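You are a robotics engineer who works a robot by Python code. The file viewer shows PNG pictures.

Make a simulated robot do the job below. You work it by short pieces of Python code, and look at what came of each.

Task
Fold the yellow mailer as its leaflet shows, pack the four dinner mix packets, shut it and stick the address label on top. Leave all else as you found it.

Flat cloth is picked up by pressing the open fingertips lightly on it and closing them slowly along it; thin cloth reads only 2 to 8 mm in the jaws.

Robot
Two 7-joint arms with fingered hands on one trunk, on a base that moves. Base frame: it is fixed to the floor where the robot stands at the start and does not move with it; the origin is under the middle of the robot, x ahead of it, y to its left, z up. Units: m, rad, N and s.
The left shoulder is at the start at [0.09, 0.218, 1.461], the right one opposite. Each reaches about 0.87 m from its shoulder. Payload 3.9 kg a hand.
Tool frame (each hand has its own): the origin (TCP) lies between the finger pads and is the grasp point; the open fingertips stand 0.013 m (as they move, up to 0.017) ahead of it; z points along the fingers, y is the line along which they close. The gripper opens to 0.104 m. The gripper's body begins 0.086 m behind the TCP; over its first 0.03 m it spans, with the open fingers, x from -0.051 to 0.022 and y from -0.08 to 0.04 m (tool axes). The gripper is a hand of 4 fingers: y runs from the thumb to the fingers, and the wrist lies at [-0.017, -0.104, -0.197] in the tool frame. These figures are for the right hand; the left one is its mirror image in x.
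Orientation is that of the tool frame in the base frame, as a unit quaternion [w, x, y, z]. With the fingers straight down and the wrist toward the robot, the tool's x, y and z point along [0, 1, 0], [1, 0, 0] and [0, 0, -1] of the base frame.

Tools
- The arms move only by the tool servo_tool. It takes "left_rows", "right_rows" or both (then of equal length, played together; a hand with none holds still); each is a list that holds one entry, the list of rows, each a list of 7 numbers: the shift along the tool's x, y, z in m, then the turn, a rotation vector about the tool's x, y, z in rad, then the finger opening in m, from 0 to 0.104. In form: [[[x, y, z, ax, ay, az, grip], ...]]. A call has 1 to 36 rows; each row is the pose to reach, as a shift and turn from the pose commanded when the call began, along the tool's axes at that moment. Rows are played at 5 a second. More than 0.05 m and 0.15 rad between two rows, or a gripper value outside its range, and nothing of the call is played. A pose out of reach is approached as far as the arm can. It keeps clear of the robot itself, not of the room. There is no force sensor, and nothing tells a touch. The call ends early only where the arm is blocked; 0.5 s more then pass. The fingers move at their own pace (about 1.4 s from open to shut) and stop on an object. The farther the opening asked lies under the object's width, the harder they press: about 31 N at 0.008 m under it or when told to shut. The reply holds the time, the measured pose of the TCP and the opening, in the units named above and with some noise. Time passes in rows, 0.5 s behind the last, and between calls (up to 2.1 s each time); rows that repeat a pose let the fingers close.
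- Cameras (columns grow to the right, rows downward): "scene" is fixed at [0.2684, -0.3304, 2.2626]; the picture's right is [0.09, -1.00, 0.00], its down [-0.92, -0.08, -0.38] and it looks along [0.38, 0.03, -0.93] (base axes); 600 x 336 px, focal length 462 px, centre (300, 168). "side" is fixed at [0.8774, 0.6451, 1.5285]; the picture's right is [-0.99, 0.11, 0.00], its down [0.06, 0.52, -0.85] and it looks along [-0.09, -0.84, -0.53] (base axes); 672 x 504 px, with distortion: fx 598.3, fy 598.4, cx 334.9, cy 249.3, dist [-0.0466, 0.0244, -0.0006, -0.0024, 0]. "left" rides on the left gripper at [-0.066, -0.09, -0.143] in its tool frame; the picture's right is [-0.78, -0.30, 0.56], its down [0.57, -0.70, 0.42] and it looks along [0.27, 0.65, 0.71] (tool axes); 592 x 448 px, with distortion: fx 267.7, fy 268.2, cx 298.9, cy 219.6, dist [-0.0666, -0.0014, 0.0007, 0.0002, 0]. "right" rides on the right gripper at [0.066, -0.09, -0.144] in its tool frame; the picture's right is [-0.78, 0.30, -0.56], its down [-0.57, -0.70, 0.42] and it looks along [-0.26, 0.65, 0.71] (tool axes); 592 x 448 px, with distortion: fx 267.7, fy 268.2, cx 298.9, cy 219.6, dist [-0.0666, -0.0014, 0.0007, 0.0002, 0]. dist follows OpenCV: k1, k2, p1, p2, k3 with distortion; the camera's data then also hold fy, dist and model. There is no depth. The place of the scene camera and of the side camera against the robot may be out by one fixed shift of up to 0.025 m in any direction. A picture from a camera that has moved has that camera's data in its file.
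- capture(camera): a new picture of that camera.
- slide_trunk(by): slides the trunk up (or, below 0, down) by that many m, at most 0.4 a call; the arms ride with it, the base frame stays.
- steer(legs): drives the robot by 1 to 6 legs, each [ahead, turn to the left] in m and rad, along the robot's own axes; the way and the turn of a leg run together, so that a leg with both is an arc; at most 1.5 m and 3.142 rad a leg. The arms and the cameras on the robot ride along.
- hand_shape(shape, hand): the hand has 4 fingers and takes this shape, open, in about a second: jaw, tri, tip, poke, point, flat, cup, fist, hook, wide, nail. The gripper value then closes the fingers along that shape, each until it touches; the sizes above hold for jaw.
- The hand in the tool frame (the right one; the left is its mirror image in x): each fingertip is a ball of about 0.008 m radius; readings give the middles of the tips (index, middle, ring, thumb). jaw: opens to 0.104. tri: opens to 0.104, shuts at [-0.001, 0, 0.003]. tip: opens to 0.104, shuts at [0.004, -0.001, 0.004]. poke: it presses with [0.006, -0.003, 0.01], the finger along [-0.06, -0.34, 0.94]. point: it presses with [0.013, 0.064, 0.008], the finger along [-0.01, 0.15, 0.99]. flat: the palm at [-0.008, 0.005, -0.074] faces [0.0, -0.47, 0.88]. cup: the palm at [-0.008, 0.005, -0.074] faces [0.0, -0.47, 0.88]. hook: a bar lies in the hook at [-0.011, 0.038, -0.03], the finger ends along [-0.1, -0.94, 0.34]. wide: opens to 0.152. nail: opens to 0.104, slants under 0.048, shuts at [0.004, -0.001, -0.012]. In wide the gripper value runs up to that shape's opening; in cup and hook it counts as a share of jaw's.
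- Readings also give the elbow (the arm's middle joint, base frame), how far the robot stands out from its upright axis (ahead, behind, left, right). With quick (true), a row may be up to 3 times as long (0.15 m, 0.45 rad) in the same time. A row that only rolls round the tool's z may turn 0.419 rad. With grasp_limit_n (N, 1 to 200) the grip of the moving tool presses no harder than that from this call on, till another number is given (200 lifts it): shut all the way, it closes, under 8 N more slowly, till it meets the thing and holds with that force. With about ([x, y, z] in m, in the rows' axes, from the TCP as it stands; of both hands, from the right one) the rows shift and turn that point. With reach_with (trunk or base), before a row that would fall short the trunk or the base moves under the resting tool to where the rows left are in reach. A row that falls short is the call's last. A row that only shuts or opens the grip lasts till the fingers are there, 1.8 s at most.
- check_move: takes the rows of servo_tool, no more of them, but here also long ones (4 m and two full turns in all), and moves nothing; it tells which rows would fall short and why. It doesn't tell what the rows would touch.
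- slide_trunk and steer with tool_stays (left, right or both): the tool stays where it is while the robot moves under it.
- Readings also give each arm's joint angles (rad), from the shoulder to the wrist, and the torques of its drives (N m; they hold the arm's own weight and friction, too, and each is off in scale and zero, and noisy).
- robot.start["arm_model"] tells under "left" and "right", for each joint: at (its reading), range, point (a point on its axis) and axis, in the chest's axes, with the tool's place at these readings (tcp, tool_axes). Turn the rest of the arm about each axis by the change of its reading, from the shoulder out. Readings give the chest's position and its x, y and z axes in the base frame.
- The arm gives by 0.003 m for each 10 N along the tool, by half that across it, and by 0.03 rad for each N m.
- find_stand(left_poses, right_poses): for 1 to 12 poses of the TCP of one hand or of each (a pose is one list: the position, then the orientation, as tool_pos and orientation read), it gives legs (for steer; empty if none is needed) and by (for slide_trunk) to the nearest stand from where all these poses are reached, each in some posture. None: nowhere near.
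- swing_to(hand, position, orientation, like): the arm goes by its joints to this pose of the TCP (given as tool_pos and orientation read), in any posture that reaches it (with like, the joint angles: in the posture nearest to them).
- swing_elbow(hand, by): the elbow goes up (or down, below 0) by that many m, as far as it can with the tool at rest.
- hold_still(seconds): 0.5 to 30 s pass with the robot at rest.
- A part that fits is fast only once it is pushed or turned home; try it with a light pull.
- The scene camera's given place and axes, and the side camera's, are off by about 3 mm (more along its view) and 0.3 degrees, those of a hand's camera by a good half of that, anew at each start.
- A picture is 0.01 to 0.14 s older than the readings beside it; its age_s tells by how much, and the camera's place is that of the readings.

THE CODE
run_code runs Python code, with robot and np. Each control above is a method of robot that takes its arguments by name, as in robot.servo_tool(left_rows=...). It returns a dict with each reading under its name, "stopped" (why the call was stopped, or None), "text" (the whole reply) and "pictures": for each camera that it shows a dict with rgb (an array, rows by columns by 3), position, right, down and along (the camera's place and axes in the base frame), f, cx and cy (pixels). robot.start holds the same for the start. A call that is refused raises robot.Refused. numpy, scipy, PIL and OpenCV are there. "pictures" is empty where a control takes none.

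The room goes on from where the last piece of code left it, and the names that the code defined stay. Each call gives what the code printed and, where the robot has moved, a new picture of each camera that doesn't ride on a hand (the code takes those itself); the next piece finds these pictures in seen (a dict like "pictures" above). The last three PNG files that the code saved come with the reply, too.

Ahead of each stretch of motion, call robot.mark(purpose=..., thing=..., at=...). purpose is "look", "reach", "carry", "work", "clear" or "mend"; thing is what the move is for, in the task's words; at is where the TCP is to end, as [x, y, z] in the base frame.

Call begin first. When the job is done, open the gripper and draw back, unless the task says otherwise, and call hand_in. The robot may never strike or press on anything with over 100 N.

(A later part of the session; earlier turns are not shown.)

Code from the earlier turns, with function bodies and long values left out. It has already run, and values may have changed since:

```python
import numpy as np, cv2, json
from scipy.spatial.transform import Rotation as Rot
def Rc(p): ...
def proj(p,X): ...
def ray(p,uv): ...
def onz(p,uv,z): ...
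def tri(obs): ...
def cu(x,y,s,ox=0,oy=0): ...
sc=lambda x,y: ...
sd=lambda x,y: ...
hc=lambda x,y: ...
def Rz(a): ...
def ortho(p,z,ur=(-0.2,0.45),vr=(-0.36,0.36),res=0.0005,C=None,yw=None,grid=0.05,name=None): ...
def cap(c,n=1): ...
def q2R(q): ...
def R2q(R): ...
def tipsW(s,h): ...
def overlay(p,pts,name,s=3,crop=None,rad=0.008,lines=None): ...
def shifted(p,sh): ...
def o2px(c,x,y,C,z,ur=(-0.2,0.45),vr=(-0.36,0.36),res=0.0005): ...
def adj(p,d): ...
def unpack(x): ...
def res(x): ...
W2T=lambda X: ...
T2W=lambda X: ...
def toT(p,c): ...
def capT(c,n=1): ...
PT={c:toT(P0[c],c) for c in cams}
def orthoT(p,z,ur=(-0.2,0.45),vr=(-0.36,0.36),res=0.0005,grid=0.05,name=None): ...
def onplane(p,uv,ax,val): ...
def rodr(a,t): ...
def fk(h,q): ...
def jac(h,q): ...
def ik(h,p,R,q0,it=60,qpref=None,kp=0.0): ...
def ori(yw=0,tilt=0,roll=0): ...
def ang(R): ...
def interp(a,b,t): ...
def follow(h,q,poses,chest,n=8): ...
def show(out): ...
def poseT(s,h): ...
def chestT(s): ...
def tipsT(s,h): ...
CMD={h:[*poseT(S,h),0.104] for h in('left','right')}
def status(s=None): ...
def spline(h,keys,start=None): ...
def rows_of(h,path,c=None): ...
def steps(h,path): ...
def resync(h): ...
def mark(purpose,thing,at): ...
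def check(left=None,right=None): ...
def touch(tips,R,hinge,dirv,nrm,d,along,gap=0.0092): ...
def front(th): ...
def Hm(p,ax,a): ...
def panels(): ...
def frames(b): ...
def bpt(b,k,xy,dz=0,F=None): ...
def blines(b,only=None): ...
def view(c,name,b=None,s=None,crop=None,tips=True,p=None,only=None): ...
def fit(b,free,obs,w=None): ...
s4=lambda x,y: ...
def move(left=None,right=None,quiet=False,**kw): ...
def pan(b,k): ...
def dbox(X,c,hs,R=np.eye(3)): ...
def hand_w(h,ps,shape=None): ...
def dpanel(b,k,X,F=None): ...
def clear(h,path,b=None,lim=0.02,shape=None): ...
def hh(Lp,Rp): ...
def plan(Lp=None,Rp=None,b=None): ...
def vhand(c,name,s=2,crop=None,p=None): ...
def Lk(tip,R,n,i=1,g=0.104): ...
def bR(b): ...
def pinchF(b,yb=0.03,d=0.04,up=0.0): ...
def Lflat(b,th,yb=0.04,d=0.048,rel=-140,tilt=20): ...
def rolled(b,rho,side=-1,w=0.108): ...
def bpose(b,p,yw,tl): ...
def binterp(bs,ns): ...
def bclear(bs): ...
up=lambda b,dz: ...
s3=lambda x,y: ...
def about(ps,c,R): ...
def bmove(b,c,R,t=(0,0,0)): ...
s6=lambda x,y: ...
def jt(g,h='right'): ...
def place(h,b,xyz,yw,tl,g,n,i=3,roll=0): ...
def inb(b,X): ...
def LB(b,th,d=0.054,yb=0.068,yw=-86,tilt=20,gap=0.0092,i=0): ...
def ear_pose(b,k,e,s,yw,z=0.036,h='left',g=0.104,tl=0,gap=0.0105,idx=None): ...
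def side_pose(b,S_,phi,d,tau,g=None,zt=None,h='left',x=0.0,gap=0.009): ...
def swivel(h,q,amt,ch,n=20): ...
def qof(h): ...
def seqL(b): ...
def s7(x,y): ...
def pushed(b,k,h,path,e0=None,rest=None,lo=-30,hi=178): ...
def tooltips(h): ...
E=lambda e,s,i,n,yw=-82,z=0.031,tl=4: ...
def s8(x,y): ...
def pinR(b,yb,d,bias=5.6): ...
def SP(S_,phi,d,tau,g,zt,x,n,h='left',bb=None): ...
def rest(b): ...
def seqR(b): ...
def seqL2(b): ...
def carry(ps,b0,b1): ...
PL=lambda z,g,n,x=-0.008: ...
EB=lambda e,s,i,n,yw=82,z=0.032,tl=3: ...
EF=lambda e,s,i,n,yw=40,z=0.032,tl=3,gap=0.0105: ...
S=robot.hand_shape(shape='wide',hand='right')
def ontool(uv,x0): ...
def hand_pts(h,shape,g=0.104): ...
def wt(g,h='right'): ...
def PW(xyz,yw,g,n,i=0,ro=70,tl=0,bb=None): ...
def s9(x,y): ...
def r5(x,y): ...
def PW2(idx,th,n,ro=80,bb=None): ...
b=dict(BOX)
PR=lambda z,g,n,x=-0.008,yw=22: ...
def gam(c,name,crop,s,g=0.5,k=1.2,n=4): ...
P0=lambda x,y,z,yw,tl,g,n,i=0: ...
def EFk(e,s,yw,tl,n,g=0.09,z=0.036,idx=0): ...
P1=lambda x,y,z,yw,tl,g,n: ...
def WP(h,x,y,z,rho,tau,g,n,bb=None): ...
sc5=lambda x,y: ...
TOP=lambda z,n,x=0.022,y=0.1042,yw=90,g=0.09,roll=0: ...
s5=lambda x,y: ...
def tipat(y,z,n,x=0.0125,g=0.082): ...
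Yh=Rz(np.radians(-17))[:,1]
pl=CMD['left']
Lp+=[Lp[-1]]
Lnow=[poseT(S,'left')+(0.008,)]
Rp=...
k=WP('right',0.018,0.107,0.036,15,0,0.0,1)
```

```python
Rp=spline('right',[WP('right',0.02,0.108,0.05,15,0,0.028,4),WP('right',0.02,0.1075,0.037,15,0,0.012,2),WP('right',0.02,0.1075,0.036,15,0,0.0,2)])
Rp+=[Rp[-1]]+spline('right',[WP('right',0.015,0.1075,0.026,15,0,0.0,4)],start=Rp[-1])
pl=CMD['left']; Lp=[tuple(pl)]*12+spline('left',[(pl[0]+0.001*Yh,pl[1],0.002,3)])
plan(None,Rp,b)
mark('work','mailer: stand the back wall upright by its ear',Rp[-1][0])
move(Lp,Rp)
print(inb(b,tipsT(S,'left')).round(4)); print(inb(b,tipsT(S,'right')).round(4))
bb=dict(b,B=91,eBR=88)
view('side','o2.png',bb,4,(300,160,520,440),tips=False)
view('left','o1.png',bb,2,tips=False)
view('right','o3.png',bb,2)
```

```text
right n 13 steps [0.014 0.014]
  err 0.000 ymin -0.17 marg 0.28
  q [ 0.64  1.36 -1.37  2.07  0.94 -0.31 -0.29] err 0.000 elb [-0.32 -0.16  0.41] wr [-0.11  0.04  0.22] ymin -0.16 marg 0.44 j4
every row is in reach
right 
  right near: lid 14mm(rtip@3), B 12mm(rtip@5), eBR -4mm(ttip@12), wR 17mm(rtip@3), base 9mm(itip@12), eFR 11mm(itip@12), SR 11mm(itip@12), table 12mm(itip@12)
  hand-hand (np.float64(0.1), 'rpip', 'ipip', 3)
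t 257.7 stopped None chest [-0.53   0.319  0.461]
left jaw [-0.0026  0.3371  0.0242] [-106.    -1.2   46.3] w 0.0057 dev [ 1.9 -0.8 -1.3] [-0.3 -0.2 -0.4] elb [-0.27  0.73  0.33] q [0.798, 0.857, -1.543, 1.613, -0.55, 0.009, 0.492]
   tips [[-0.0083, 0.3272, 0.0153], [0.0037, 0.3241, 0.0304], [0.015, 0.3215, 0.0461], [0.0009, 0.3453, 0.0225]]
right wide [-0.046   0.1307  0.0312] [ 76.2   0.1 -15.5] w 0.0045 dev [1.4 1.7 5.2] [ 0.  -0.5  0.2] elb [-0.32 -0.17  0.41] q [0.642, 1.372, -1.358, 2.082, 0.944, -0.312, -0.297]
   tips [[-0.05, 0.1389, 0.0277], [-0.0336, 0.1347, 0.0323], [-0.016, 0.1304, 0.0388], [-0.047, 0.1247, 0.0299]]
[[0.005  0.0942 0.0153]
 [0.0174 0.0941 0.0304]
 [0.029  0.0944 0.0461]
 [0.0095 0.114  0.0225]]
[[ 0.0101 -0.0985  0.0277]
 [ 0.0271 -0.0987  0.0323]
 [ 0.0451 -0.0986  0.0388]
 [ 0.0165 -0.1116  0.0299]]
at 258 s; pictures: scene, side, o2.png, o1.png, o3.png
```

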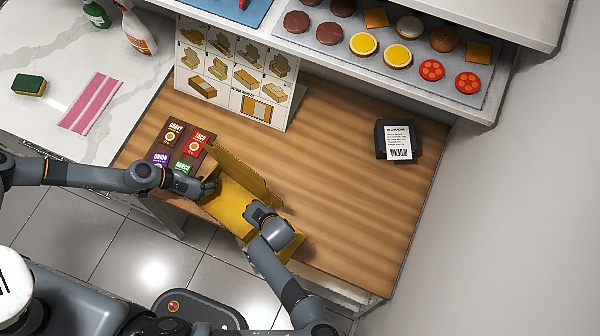

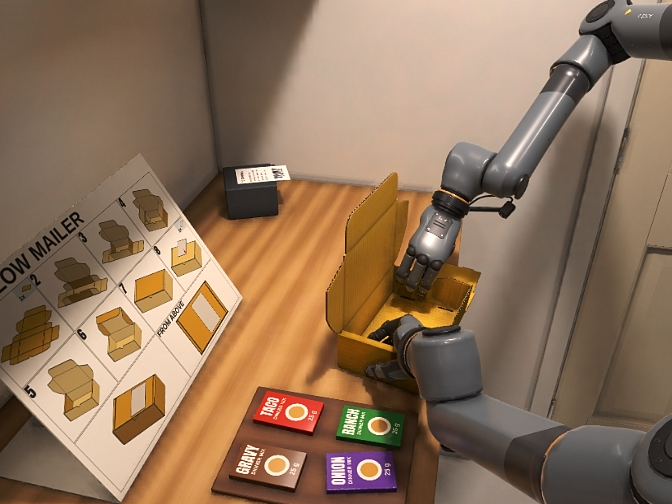

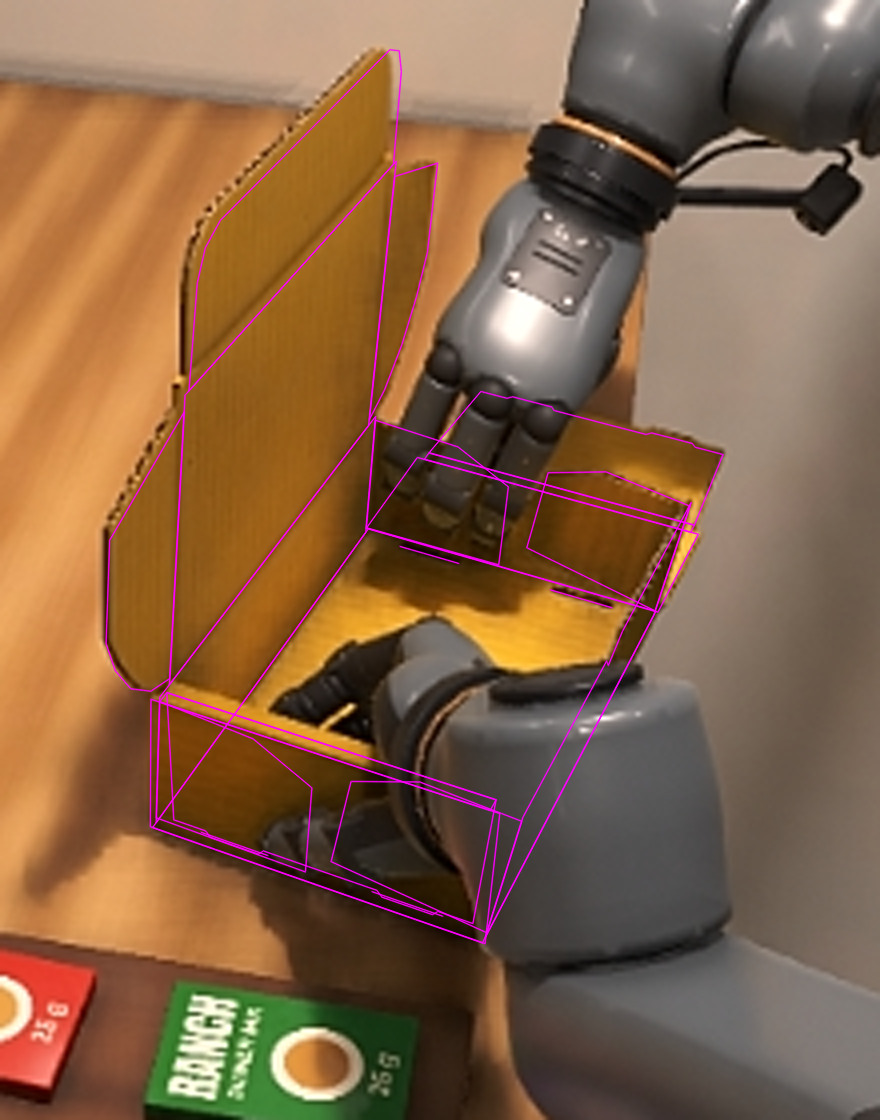

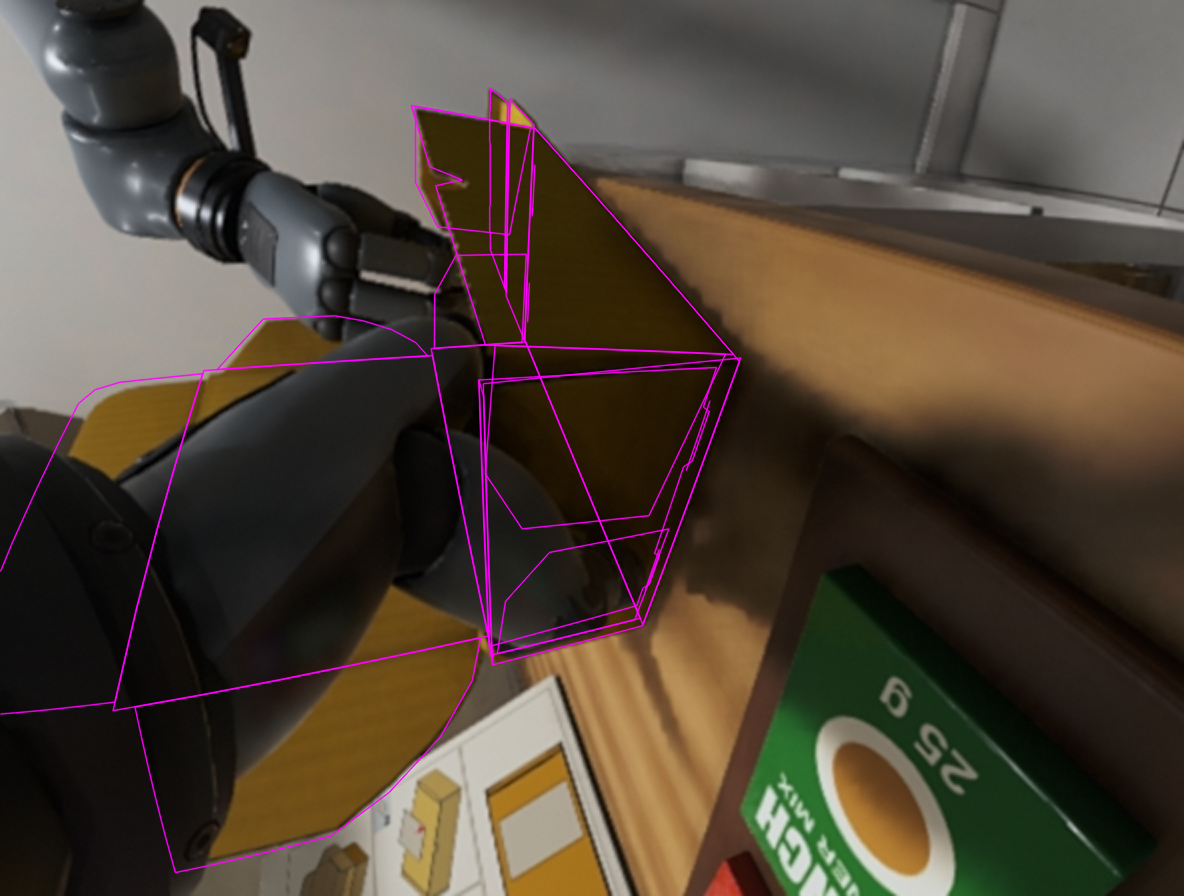

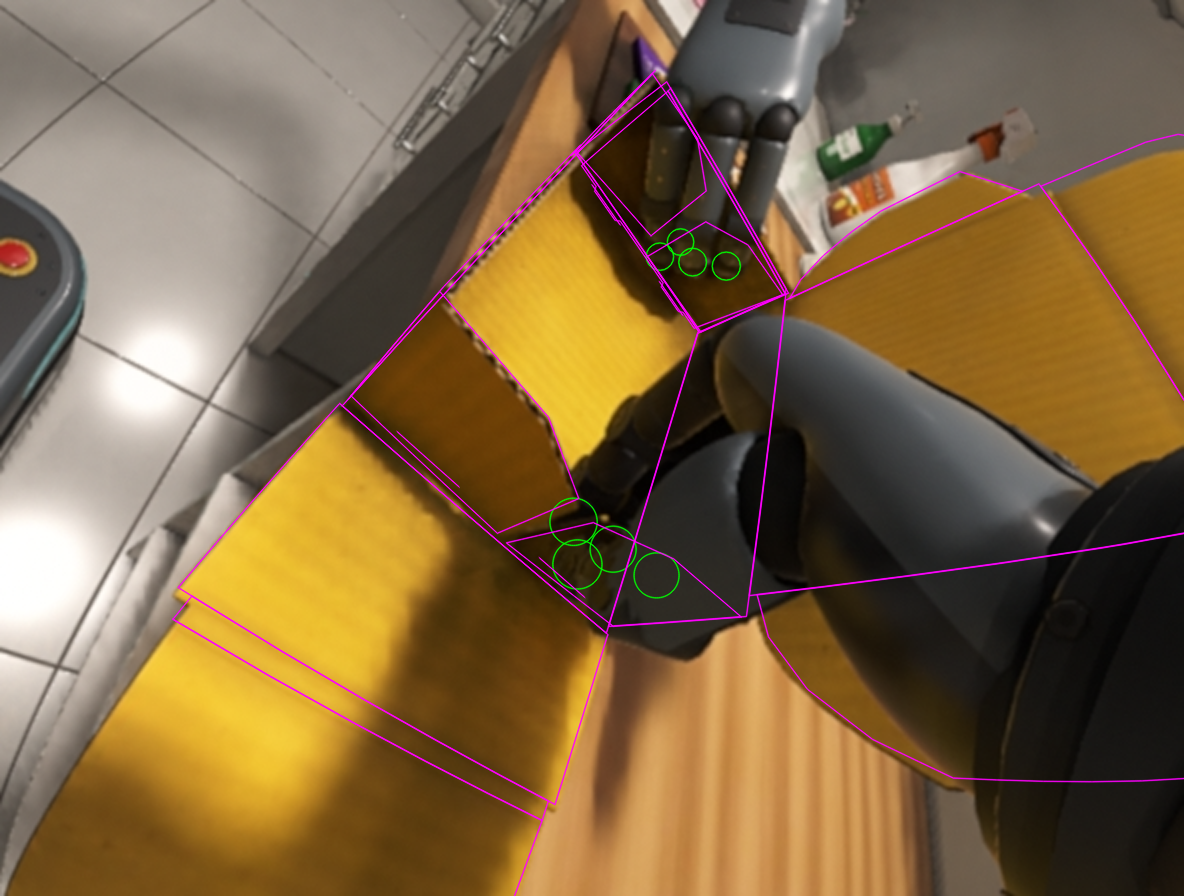

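```python
b.update(B=90,eBR=86)
Rp=spline('right',[WP('right',0.016,0.1075,0.034,15,0,0.018,2),WP('right',0.0,0.108,0.04,10,0,0.03,2),WP('right',-0.028,0.1085,0.04,2,0,0.024,3),WP('right',-0.029,0.1085,0.039,2,0,0.0,3)])
Rp+=[Rp[-1]]+spline('right',[WP('right',-0.0225,0.108,0.027,2,0,0.0,4)],start=Rp[-1])
plan(None,Rp,b)
mark('work','mailer: stand the front wall upright by its ear',Rp[-1][0])
move(None,Rp)
print(inb(b,tipsT(S,'left')).round(4)); print(inb(b,tipsT(S,'right')).round(4))
bb=dict(b,F=90,eFR=88)
view('side','o2.png',bb,4,(300,160,520,440),tips=False)
view('left','o1.png',bb,2,tips=False)
view('right','o3.png',bb,2)
```

```text
right n 15 steps [0.011 0.057]
  err 0.000 ymin -0.16 marg 0.37
  q [ 0.81  1.38 -1.46  2.09  1.5  -0.4  -0.59] err 0.000 elb [-0.31 -0.16  0.44] wr [-0.1   0.03  0.22] ymin -0.16 marg 0.42 j4
every row is in reach
right 
  right near: table 15mm(itip@14), base 12mm(itip@14), B 11mm(rtip@1), lid 14mm(rd@1), eFR -4mm(ttip@14), eBR -0mm(rtip@12), SR 13mm(ttip@14)
  hand-hand (np.float64(0.101), 'rpip', 'mpip', 3)
t 262.7 stopped None chest [-0.531  0.319  0.466]
left jaw [-0.0024  0.3381  0.0245] [-105.5   -1.4   46. ] w 0.0057 dev [ 2.1  0.2 -1. ] [ 0.  -0.   0.1] elb [-0.27  0.73  0.33] q [0.785, 0.846, -1.538, 1.595, -0.55, 0.009, 0.489]
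   tips [[-0.0079, 0.3294, 0.0178], [0.004, 0.3251, 0.0306], [0.0153, 0.3229, 0.0459], [0.001, 0.3464, 0.0228]]
right wide [-0.0861  0.1387  0.033 ] [76.2  0.2 -1.9] w 0.0039 dev [-2.2  1.1  6. ] [0.2 0.1 0.2] elb [-0.3  -0.16  0.44] q [0.817, 1.389, -1.468, 2.098, 1.508, -0.396, -0.588]
   tips [[-0.0908, 0.1471, 0.031], [-0.0737, 0.1437, 0.0311], [-0.0561, 0.1362, 0.0342], [-0.0875, 0.1327, 0.0316]]
[[0.0049 0.0965 0.0178]
 [0.0174 0.0952 0.0306]
 [0.029  0.0958 0.0459]
 [0.0094 0.1151 0.0228]]
[[-0.0315 -0.1005  0.031 ]
 [-0.0141 -0.0997  0.0311]
 [ 0.0049 -0.1027  0.0342]
 [-0.0247 -0.1136  0.0316]]
at 263 s; pictures: scene, side, o2.png, o1.png, o3.png
```

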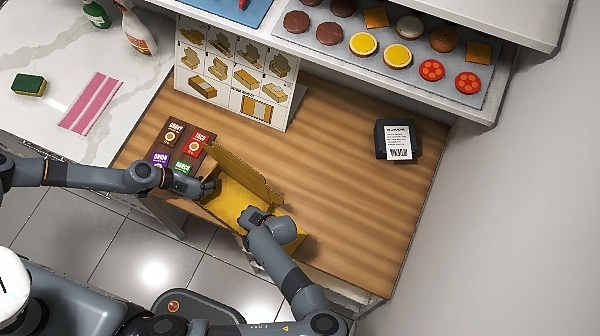

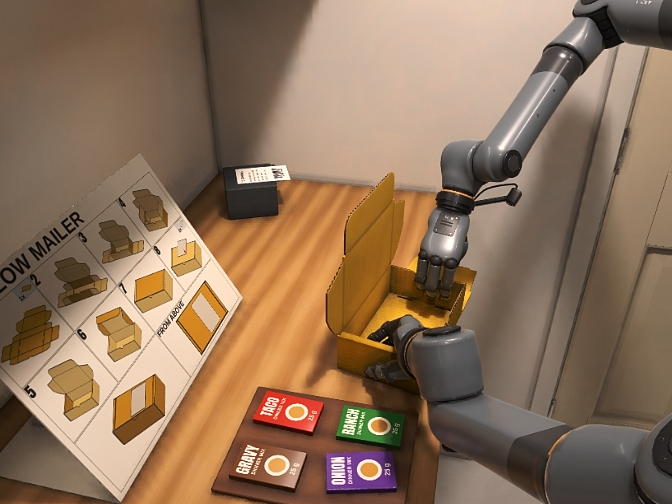

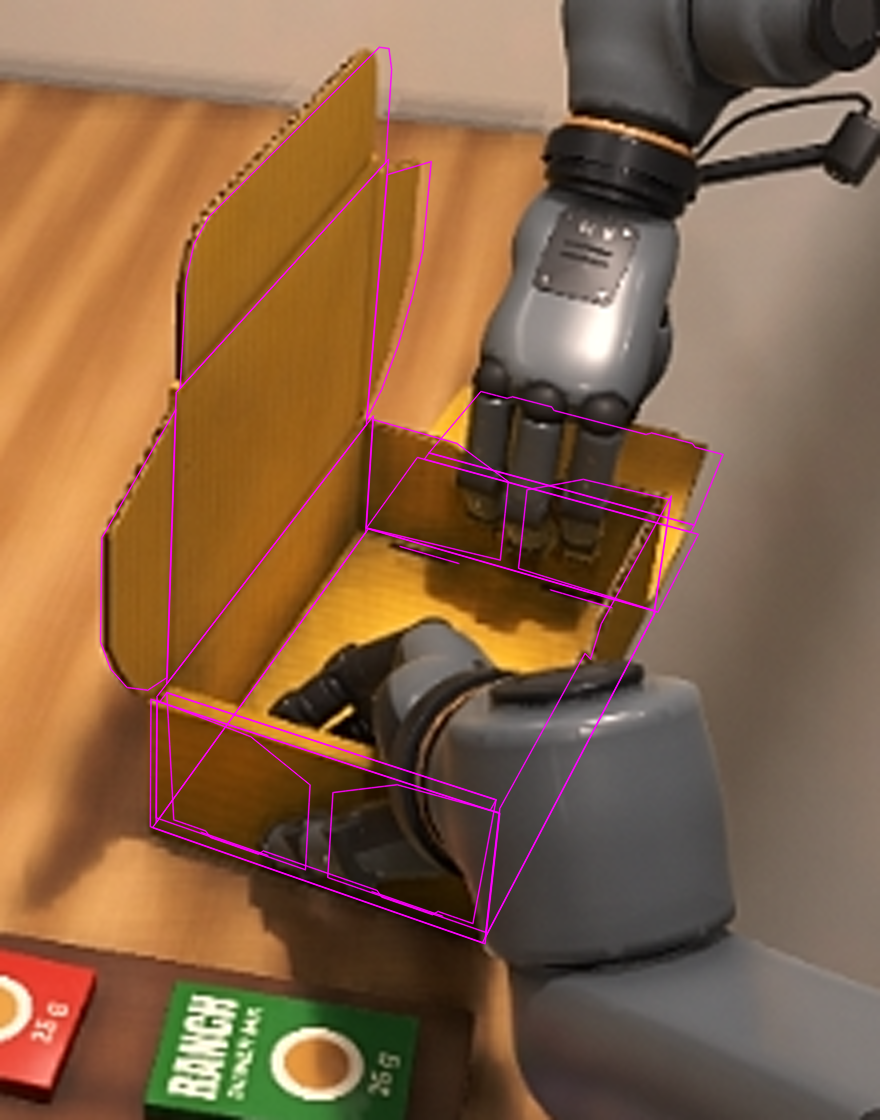

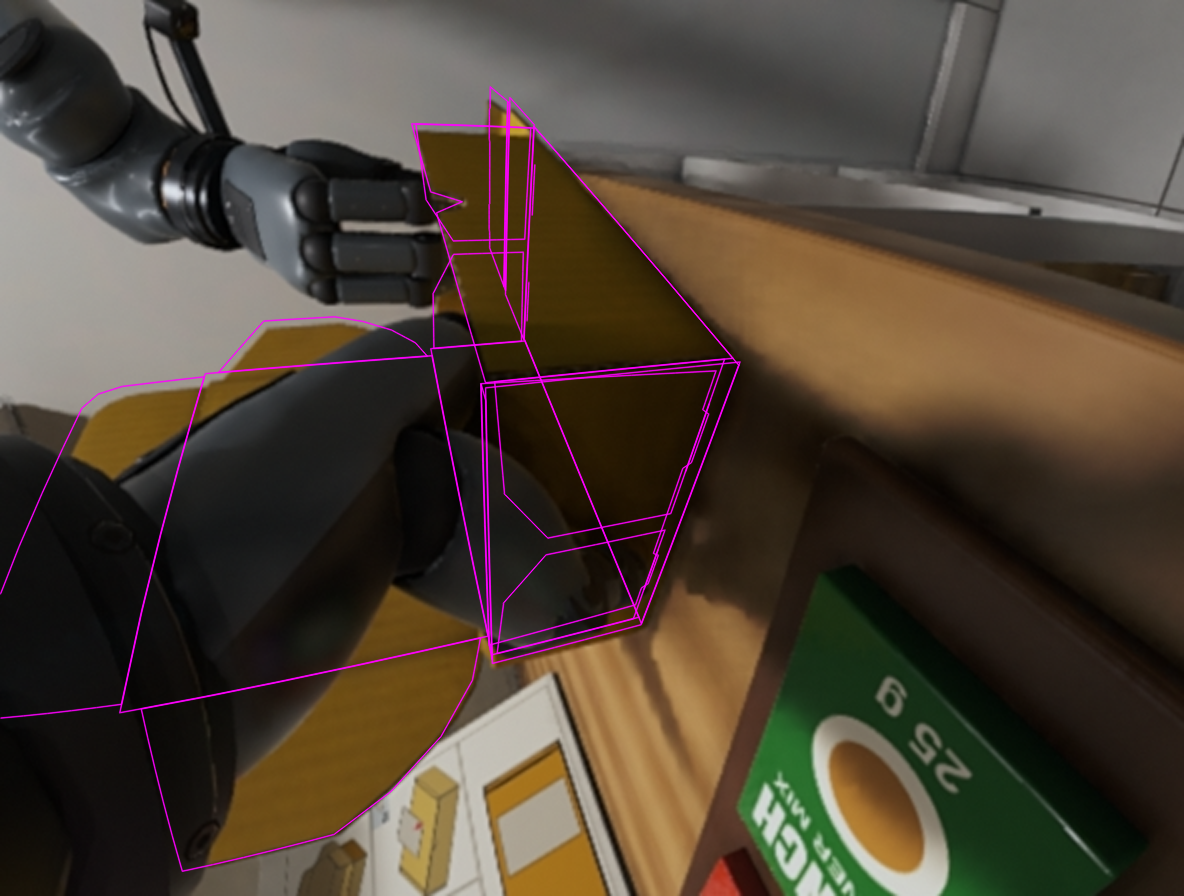

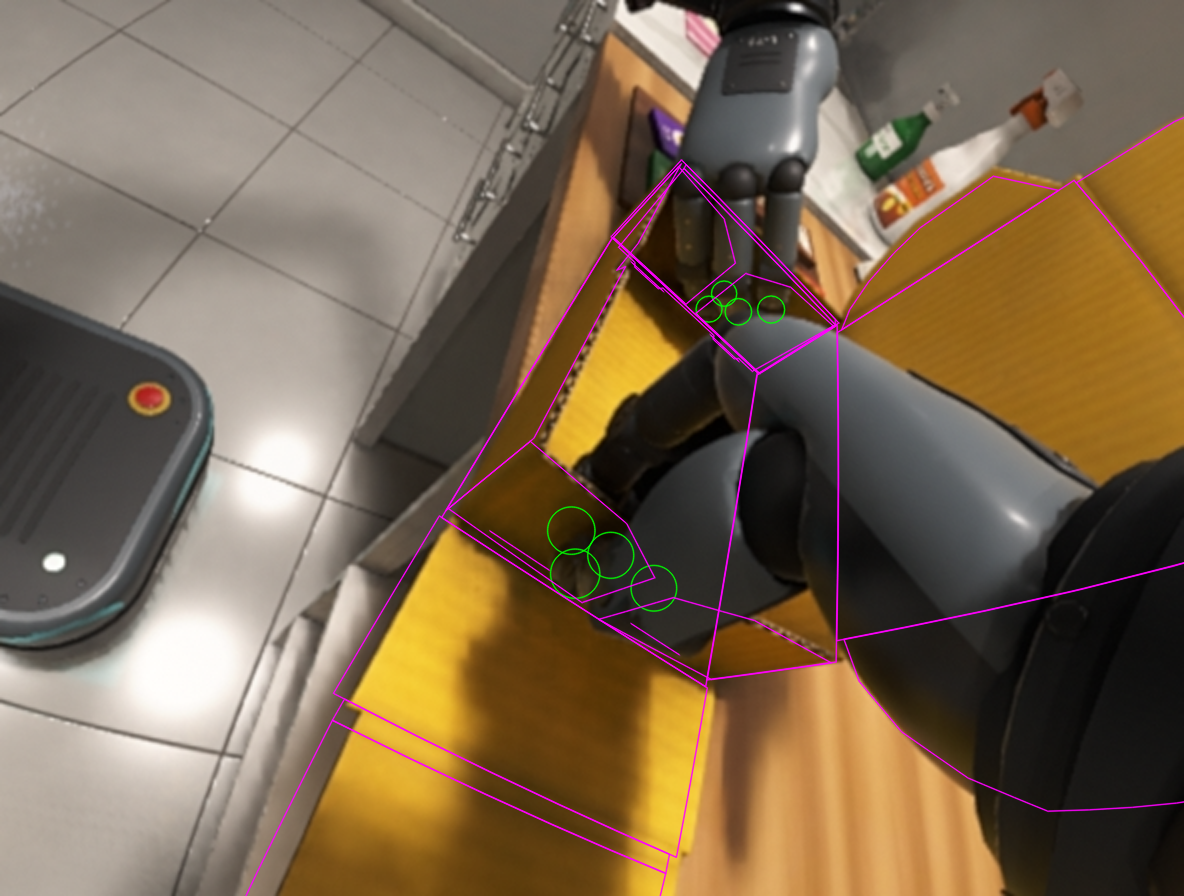

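```python
b.update(F=89.5,eFR=88)
gam('side','o1.png',(325,318,405,378),14,g=0.7,k=1.0,n=8)
pl=CMD['left']
Lp=spline('left',[(pl[0]+[0,0,-0.011],pl[1],0.002,5)])
mark('work','mailer: press the left inner wall down into its slots',Lp[-1][0])
move(Lp)
print(inb(b,tipsT(S,'left')).round(4)); print(tooltips('left').round(1))
gam('side','o2.png',(325,318,405,378),14,g=0.7,k=1.0,n=8)
gam('right','o3.png',(300,70,440,200),8,g=0.45,k=1.3,n=8)
```

```text
t 264.1 stopped None chest [-0.533  0.32   0.466]
left jaw [-0.0027  0.3379  0.022 ] [-105.4   -1.1   46. ] w 0.0058 dev [1.9 0.  7.5] [-0.3  0.1  0.2] elb [-0.28  0.72  0.33] q [0.77, 0.834, -1.522, 1.578, -0.55, 0.019, 0.478]
   tips [[-0.0081, 0.3292, 0.0153], [0.0038, 0.325, 0.0282], [0.0152, 0.3229, 0.0435], [0.0017, 0.3465, 0.0218]]
right wide [-0.0863  0.1385  0.0333] [76.3  0.1 -2. ] w 0.0039 dev [-2.4  0.9  6.3] [ 0.1 -0.   0.3] elb [-0.31 -0.16  0.44] q [0.817, 1.388, -1.468, 2.093, 1.517, -0.398, -0.597]
   tips [[-0.0916, 0.1484, 0.0308], [-0.0739, 0.1436, 0.0314], [-0.0562, 0.1362, 0.0343], [-0.0876, 0.1326, 0.0319]]
[[0.0047 0.0962 0.0153]
 [0.0172 0.095  0.0282]
 [0.0288 0.0957 0.0435]
 [0.0101 0.1154 0.0218]]
[[ 0.4  1.  -1.6]
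 [ 0.3  1.7 -1.5]
 [ 0.2  0.4  0.2]
 [ 1.1 -0.4 -1.3]]
at 264 s; pictures: scene, side, o1.png, o2.png, o3.png
```

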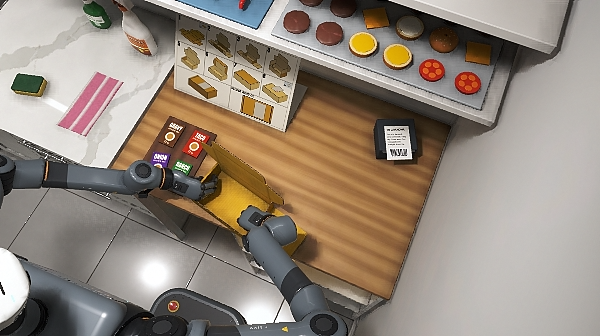

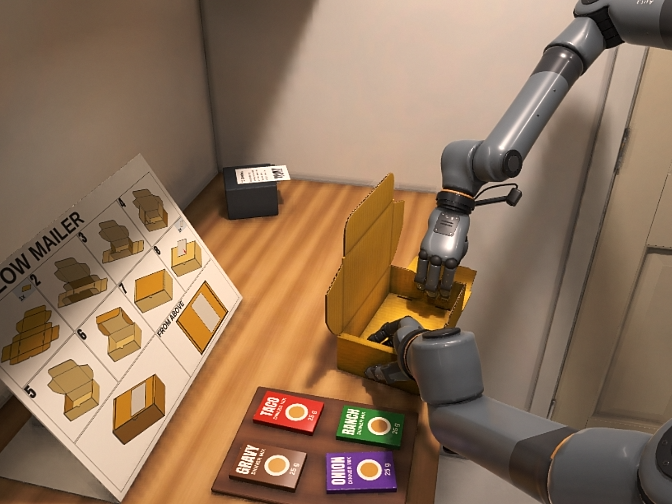

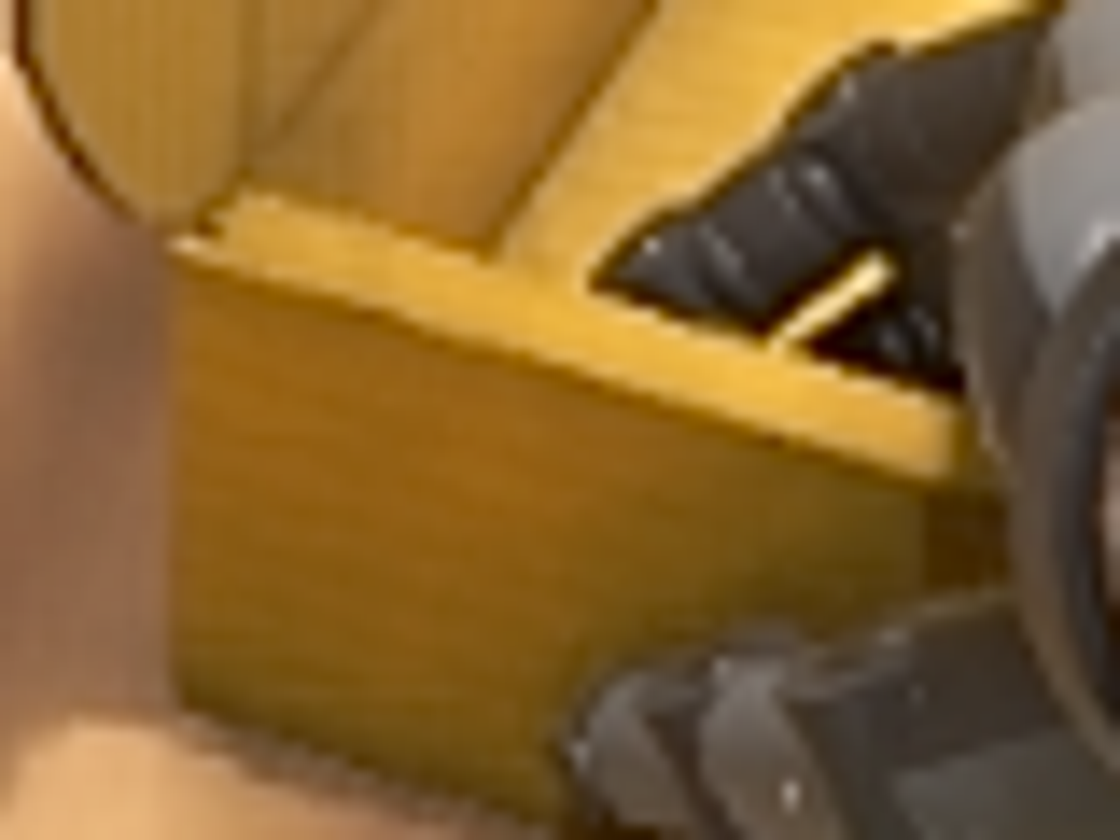

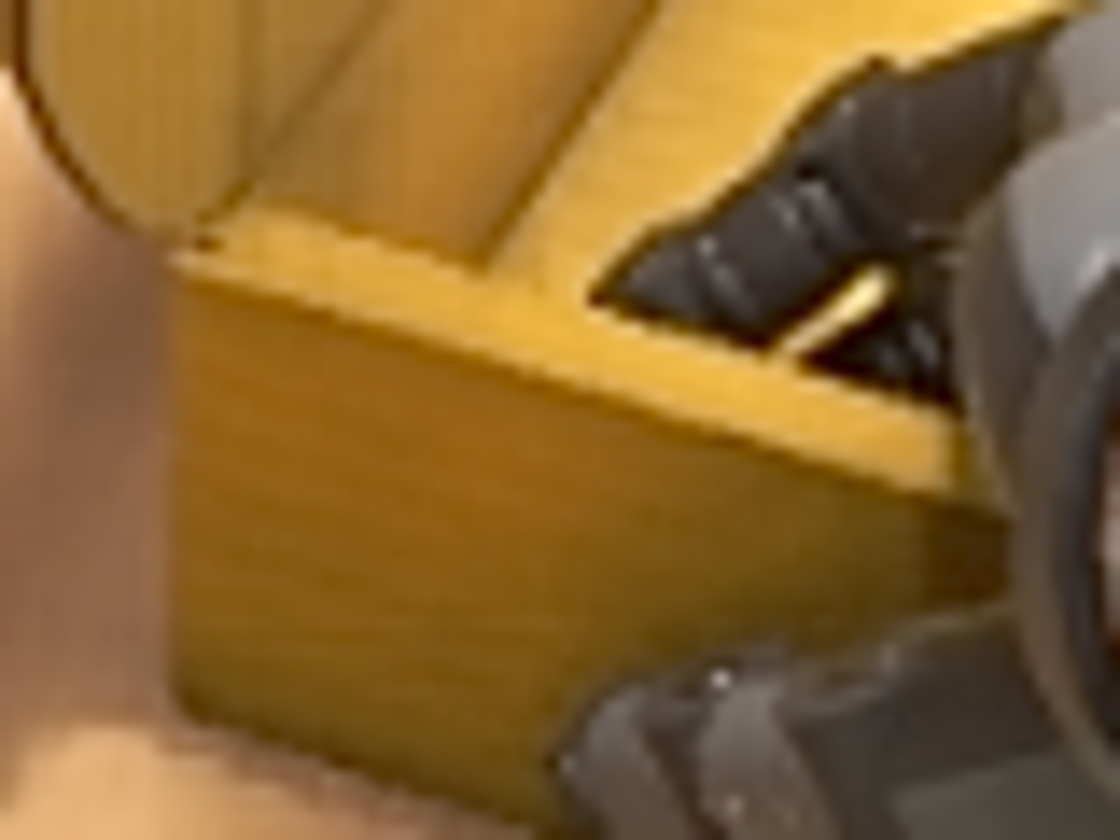

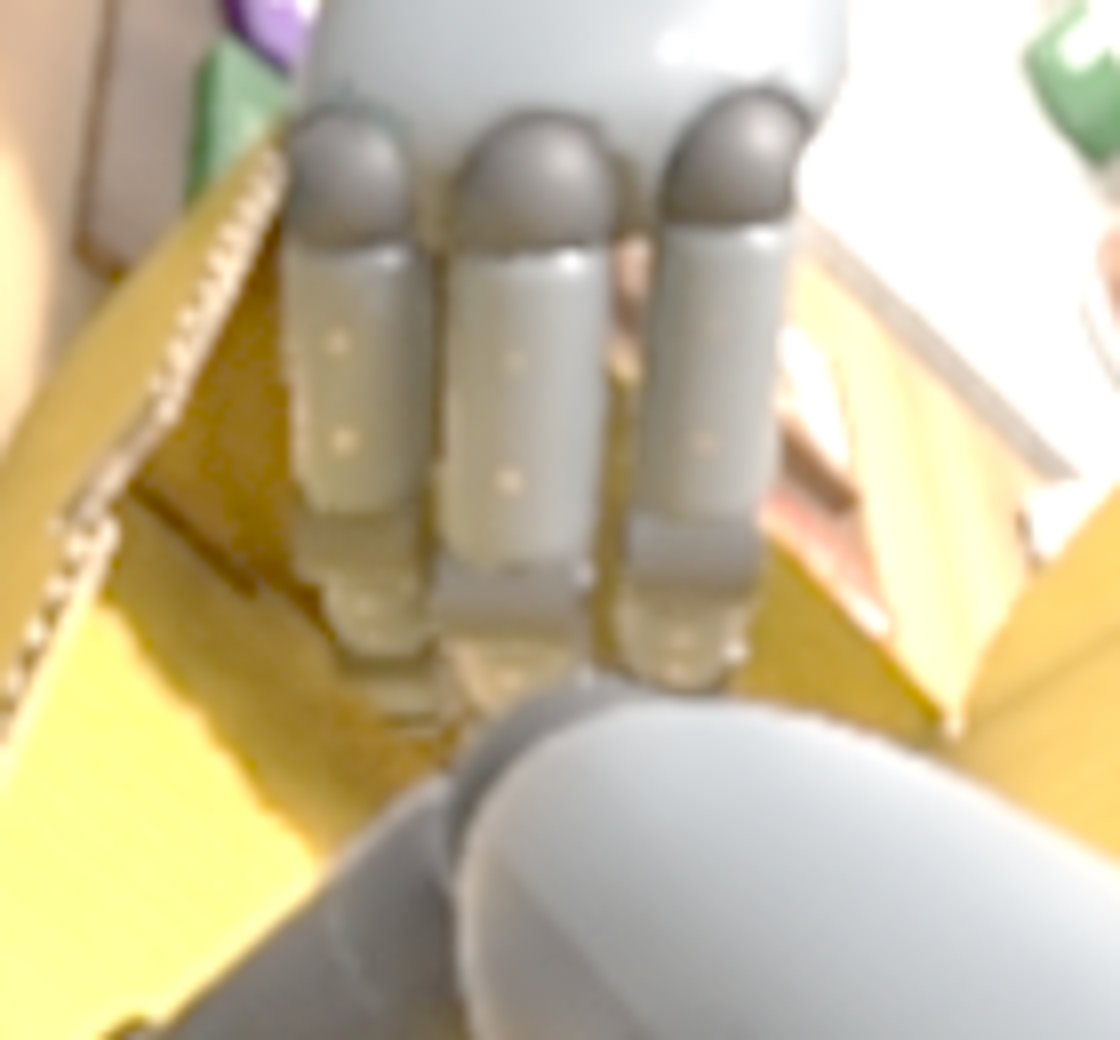

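```python
fit(b,['x','y','yaw','F','B'],[('right','SR',(-0.0675,-0.171),hc(348,707)),('right','SR',(0.0675,-0.171),hc(690,853)),('right','F',(-0.129,-0.105),hc(540,447)),('right','base',(-0.0675,-0.108),hc(447,522)),('side','IR',(-0.0605,-0.2385),cu(708,448,4,300,160)),('side','wL',(0.232,0.151),cu(104,538,4,300,160)),('left','F',(-0.129,-0.105),hc(418,131)),('left','base',(-0.0675,-0.108),hc(532,134)),('left','base',(-0.0675,0.109),hc(737,356))])
p=PT['right']; print('cam',inb(b,p['position']))
for uv in ((135,490),(250,590),(262,580),(330,622)): print(uv,inb(b,onz(p,cu(*uv,8,300,70),0.003)).round(4))
print(inb(b,tipsT(S,'left')).round(4))
gam('right','o3.png',(305,115,355,165),20,g=0.4,k=1.6,n=24)
def ovl(c,name,crop,s,g=0.45,k=1.4,n=12,bb=None,only=None):
    p=capT(c,n); PT[c]=p; q=dict(p); q['rgb']=np.clip((p['rgb']/255.)**g*255*k,0,255).astype(np.uint8)
    overlay(q,[],name,s,crop,lines=blines(bb or b,only))
ovl('right','o2.png',(305,115,355,165),20)
gam('left','o1.png',(200,130,400,330),5,g=0.45,k=1.5,n=12)
```

```text
{'x': -0.0344, 'y': 0.2371, 'yaw': -12.5, 'F': 88.9, 'B': 89.7} res [0.6 1.1 0.4 1.4 0.2 1.1 3.2 0.9 1.8]
cam [-0.10172047 -0.19174626  0.17570514]
(135, 490) [-0.0462  0.1025  0.003 ]
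(250, 590) [-0.022   0.1032  0.003 ]
(262, 580) [-0.0206  0.1079  0.003 ]
(330, 622) [-0.0066  0.1125  0.003 ]
[[0.0058 0.0956 0.0153]
 [0.0183 0.094  0.0282]
 [0.0298 0.0944 0.0435]
 [0.0116 0.1146 0.0218]]
at 264 s; pictures: o3.png, o2.png, o1.png
```

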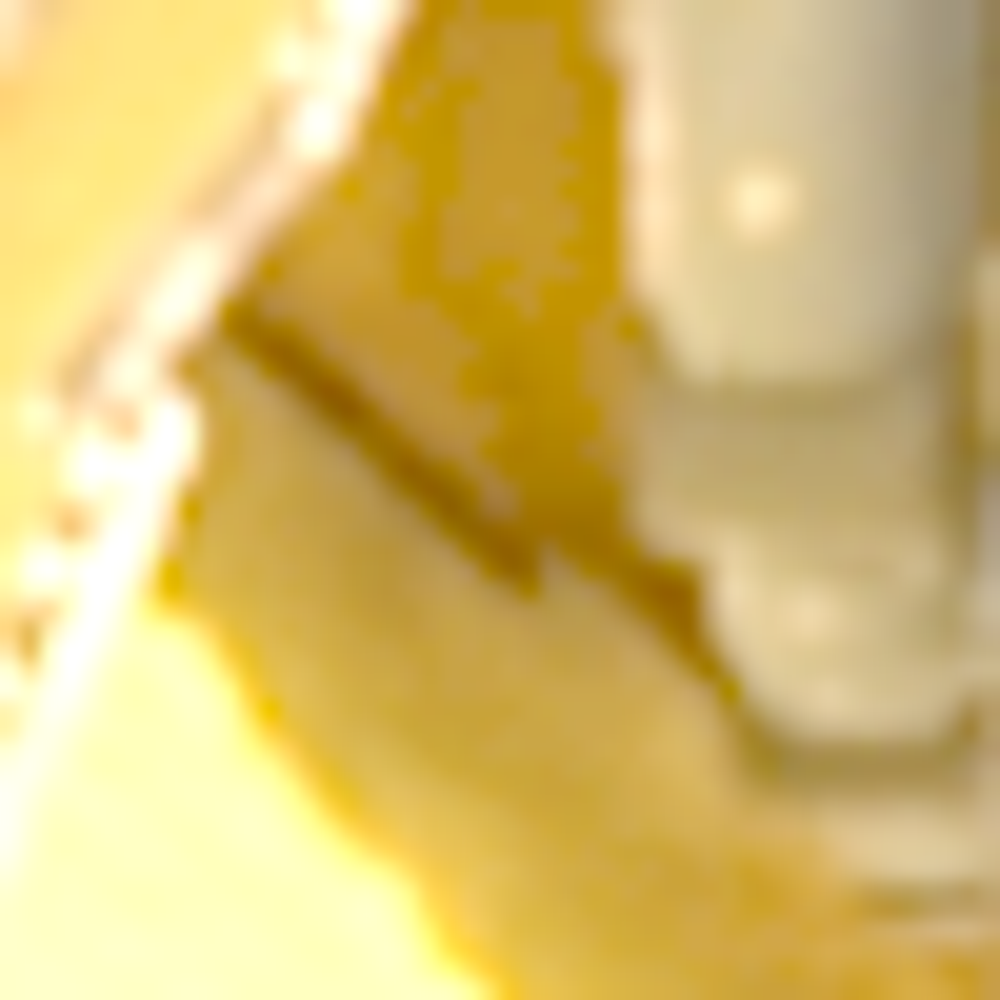

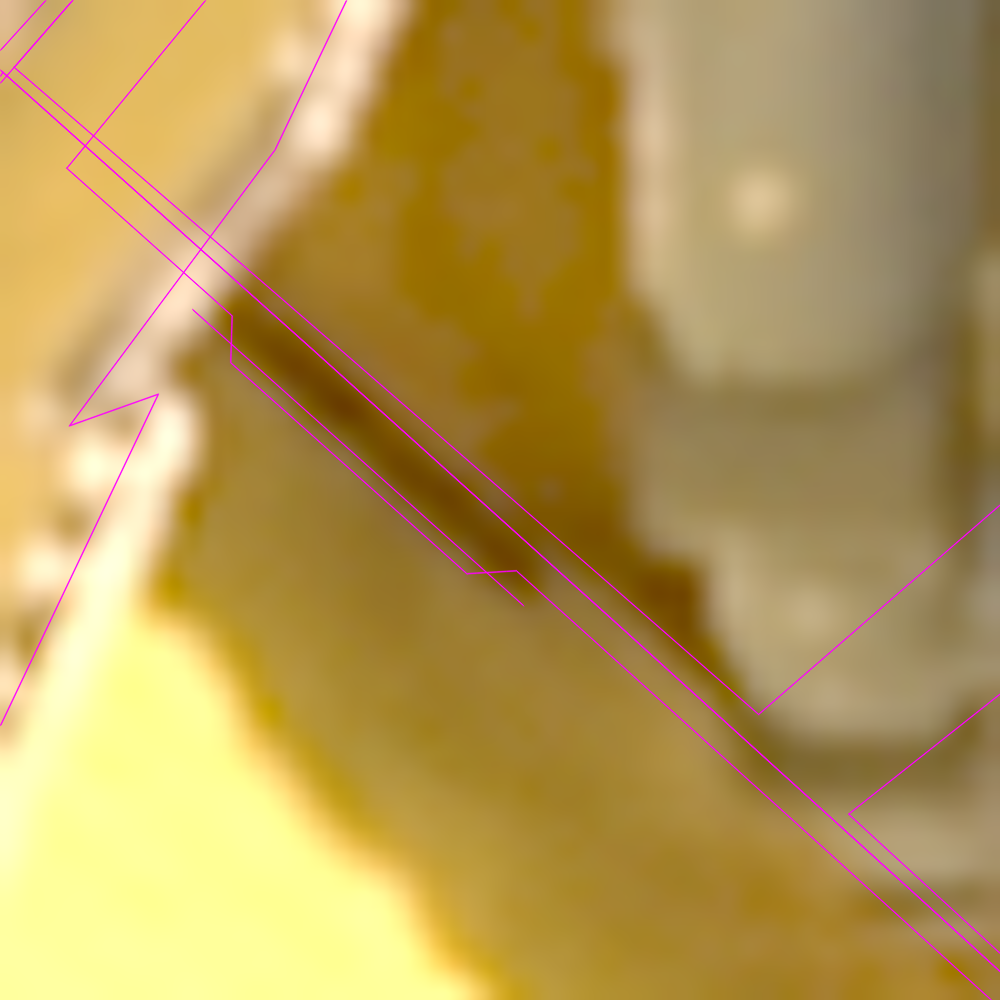

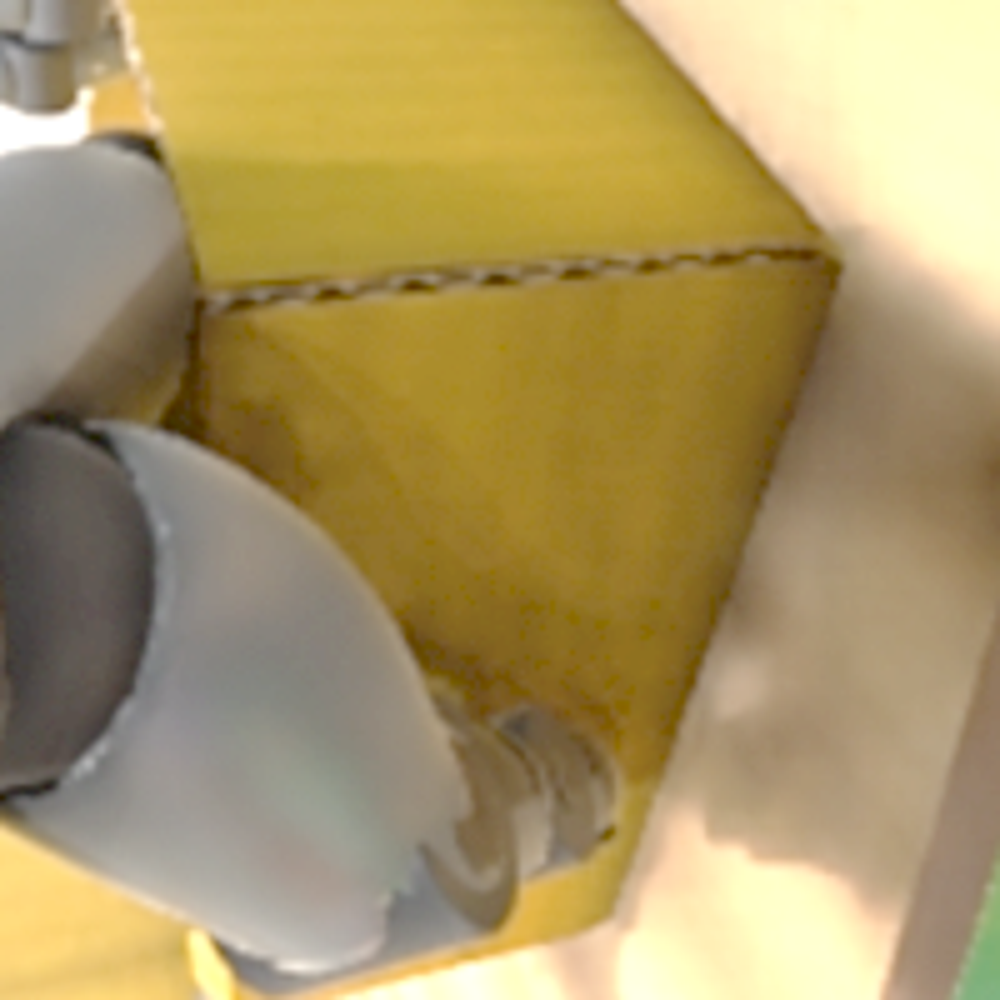

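```python
Lnow=[poseT(S,'left')+(0.006,)]
def TP(y,z,n,x=0.011,yw=83,rho=2,g=0.08,h='right'):
    sg=1 if h=='right' else -1
    R=Rz(np.radians(b['yaw']))@Rot.from_euler('Y',-rho,degrees=True).as_matrix()@ori(sg*yw,0)
    return (np.array([b['x'],b['y'],0])+Rz(np.radians(b['yaw']))@np.array([x,sg*y,z])-R@jt(g,h)[1],R,g,n)
for x,yw,rho in((0.011,85,0),(0.011,83,2),(0.013,82,3),(0.013,82,4)):
    k=TP(0.103,0.074,1,x,yw,rho); print(x,yw,rho,inb(b,k[0]+jt(0.08)@k[1].T).round(4).tolist()); clear('right',[k[:3]],b); hh(Lnow,[k[:3]])
Rp=spline('right',[WP('right',-0.0245,0.1075,0.036,2,0,0.02,2),WP('right',-0.02,0.105,0.09,2,0,0.045,4),TP(0.02,0.118,4,x=0.008),TP(0.098,0.112,4,x=0.013,yw=82,rho=3),TP(0.105,0.086,3,x=0.013,yw=82,rho=3)])
plan(None,Rp,b); hh(Lnow,Rp)
```

```text
0.011 85 0 [[-0.0108, 0.1049, 0.074], [0.011, 0.103, 0.074], [0.0338, 0.101, 0.078], [-0.0083, 0.0083, 0.0765]]
  right near: lid 20mm(palm@0), tuck 11mm(wrist@0), eFL 11mm(itip@0), eBL 9mm(rtip@0), SL 0mm(itip@0), rL -0mm(itip@0), IL -0mm(mtip@0), wL 19mm(rpip@0)
  hand-hand (np.float64(0.001), 'palm', 'id', 0)
0.011 83 2 [[-0.0107, 0.1057, 0.0732], [0.011, 0.103, 0.074], [0.0335, 0.1002, 0.0788], [-0.0117, 0.0091, 0.0757]]
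  right near: eFL 11mm(itip@0), eBL 10mm(rtip@0), SL -1mm(itip@0), rL -1mm(itip@0), IL -0mm(itip@0)
  hand-hand (np.float64(0.001), 'palm', 'ipip', 0)
0.013 82 3 [[-0.0086, 0.106, 0.0729], [0.013, 0.103, 0.074], [0.0354, 0.0998, 0.0792], [-0.0114, 0.0095, 0.0753]]
  right near: eFL 11mm(itip@0), eBL 10mm(rtip@0), SL -1mm(itip@0), rL -1mm(itip@0), IL -0mm(itip@0), wL 20mm(rpip@0)
  hand-hand (np.float64(0.002), 'palm', 'ipip', 0)
0.013 82 4 [[-0.0086, 0.106, 0.0725], [0.013, 0.103, 0.074], [0.0353, 0.0998, 0.0796], [-0.0114, 0.0095, 0.0748]]
  right near: eFL 11mm(itip@0), eBL 10mm(rtip@0), SL -2mm(itip@0), rL -2mm(itip@0), IL -1mm(itip@0)
  hand-hand (np.float64(0.001), 'palm', 'ipip', 0)
right n 17 steps [0.027 0.042]
  err 0.000 ymin -0.16 marg 0.31
  q [ 0.96  1.02 -1.42  2.    1.   -0.6   0.15] err 0.000 elb [-0.23 -0.09  0.4 ] wr [-0.06  0.19  0.29] ymin -0.09 marg 0.51 j4
every row is in reach
right 
  right near: table 18mm(itip@0), base 14mm(itip@0), F 17mm(ipip@0), eFR 1mm(itip@0), eBR 4mm(rtip@0), SR 16mm(ttip@0), lid 19mm(rpip@12), wL 19mm(rpip@13), SL 11mm(itip@16), rL 11mm(itip@16), IL 12mm(itip@16)
  hand-hand (np.float64(0.004), 'palm', 'id', 16)
  hand-hand (np.float64(0.001), 'palm', 'id', 16)
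at 264 s; pictures: scene, side
```

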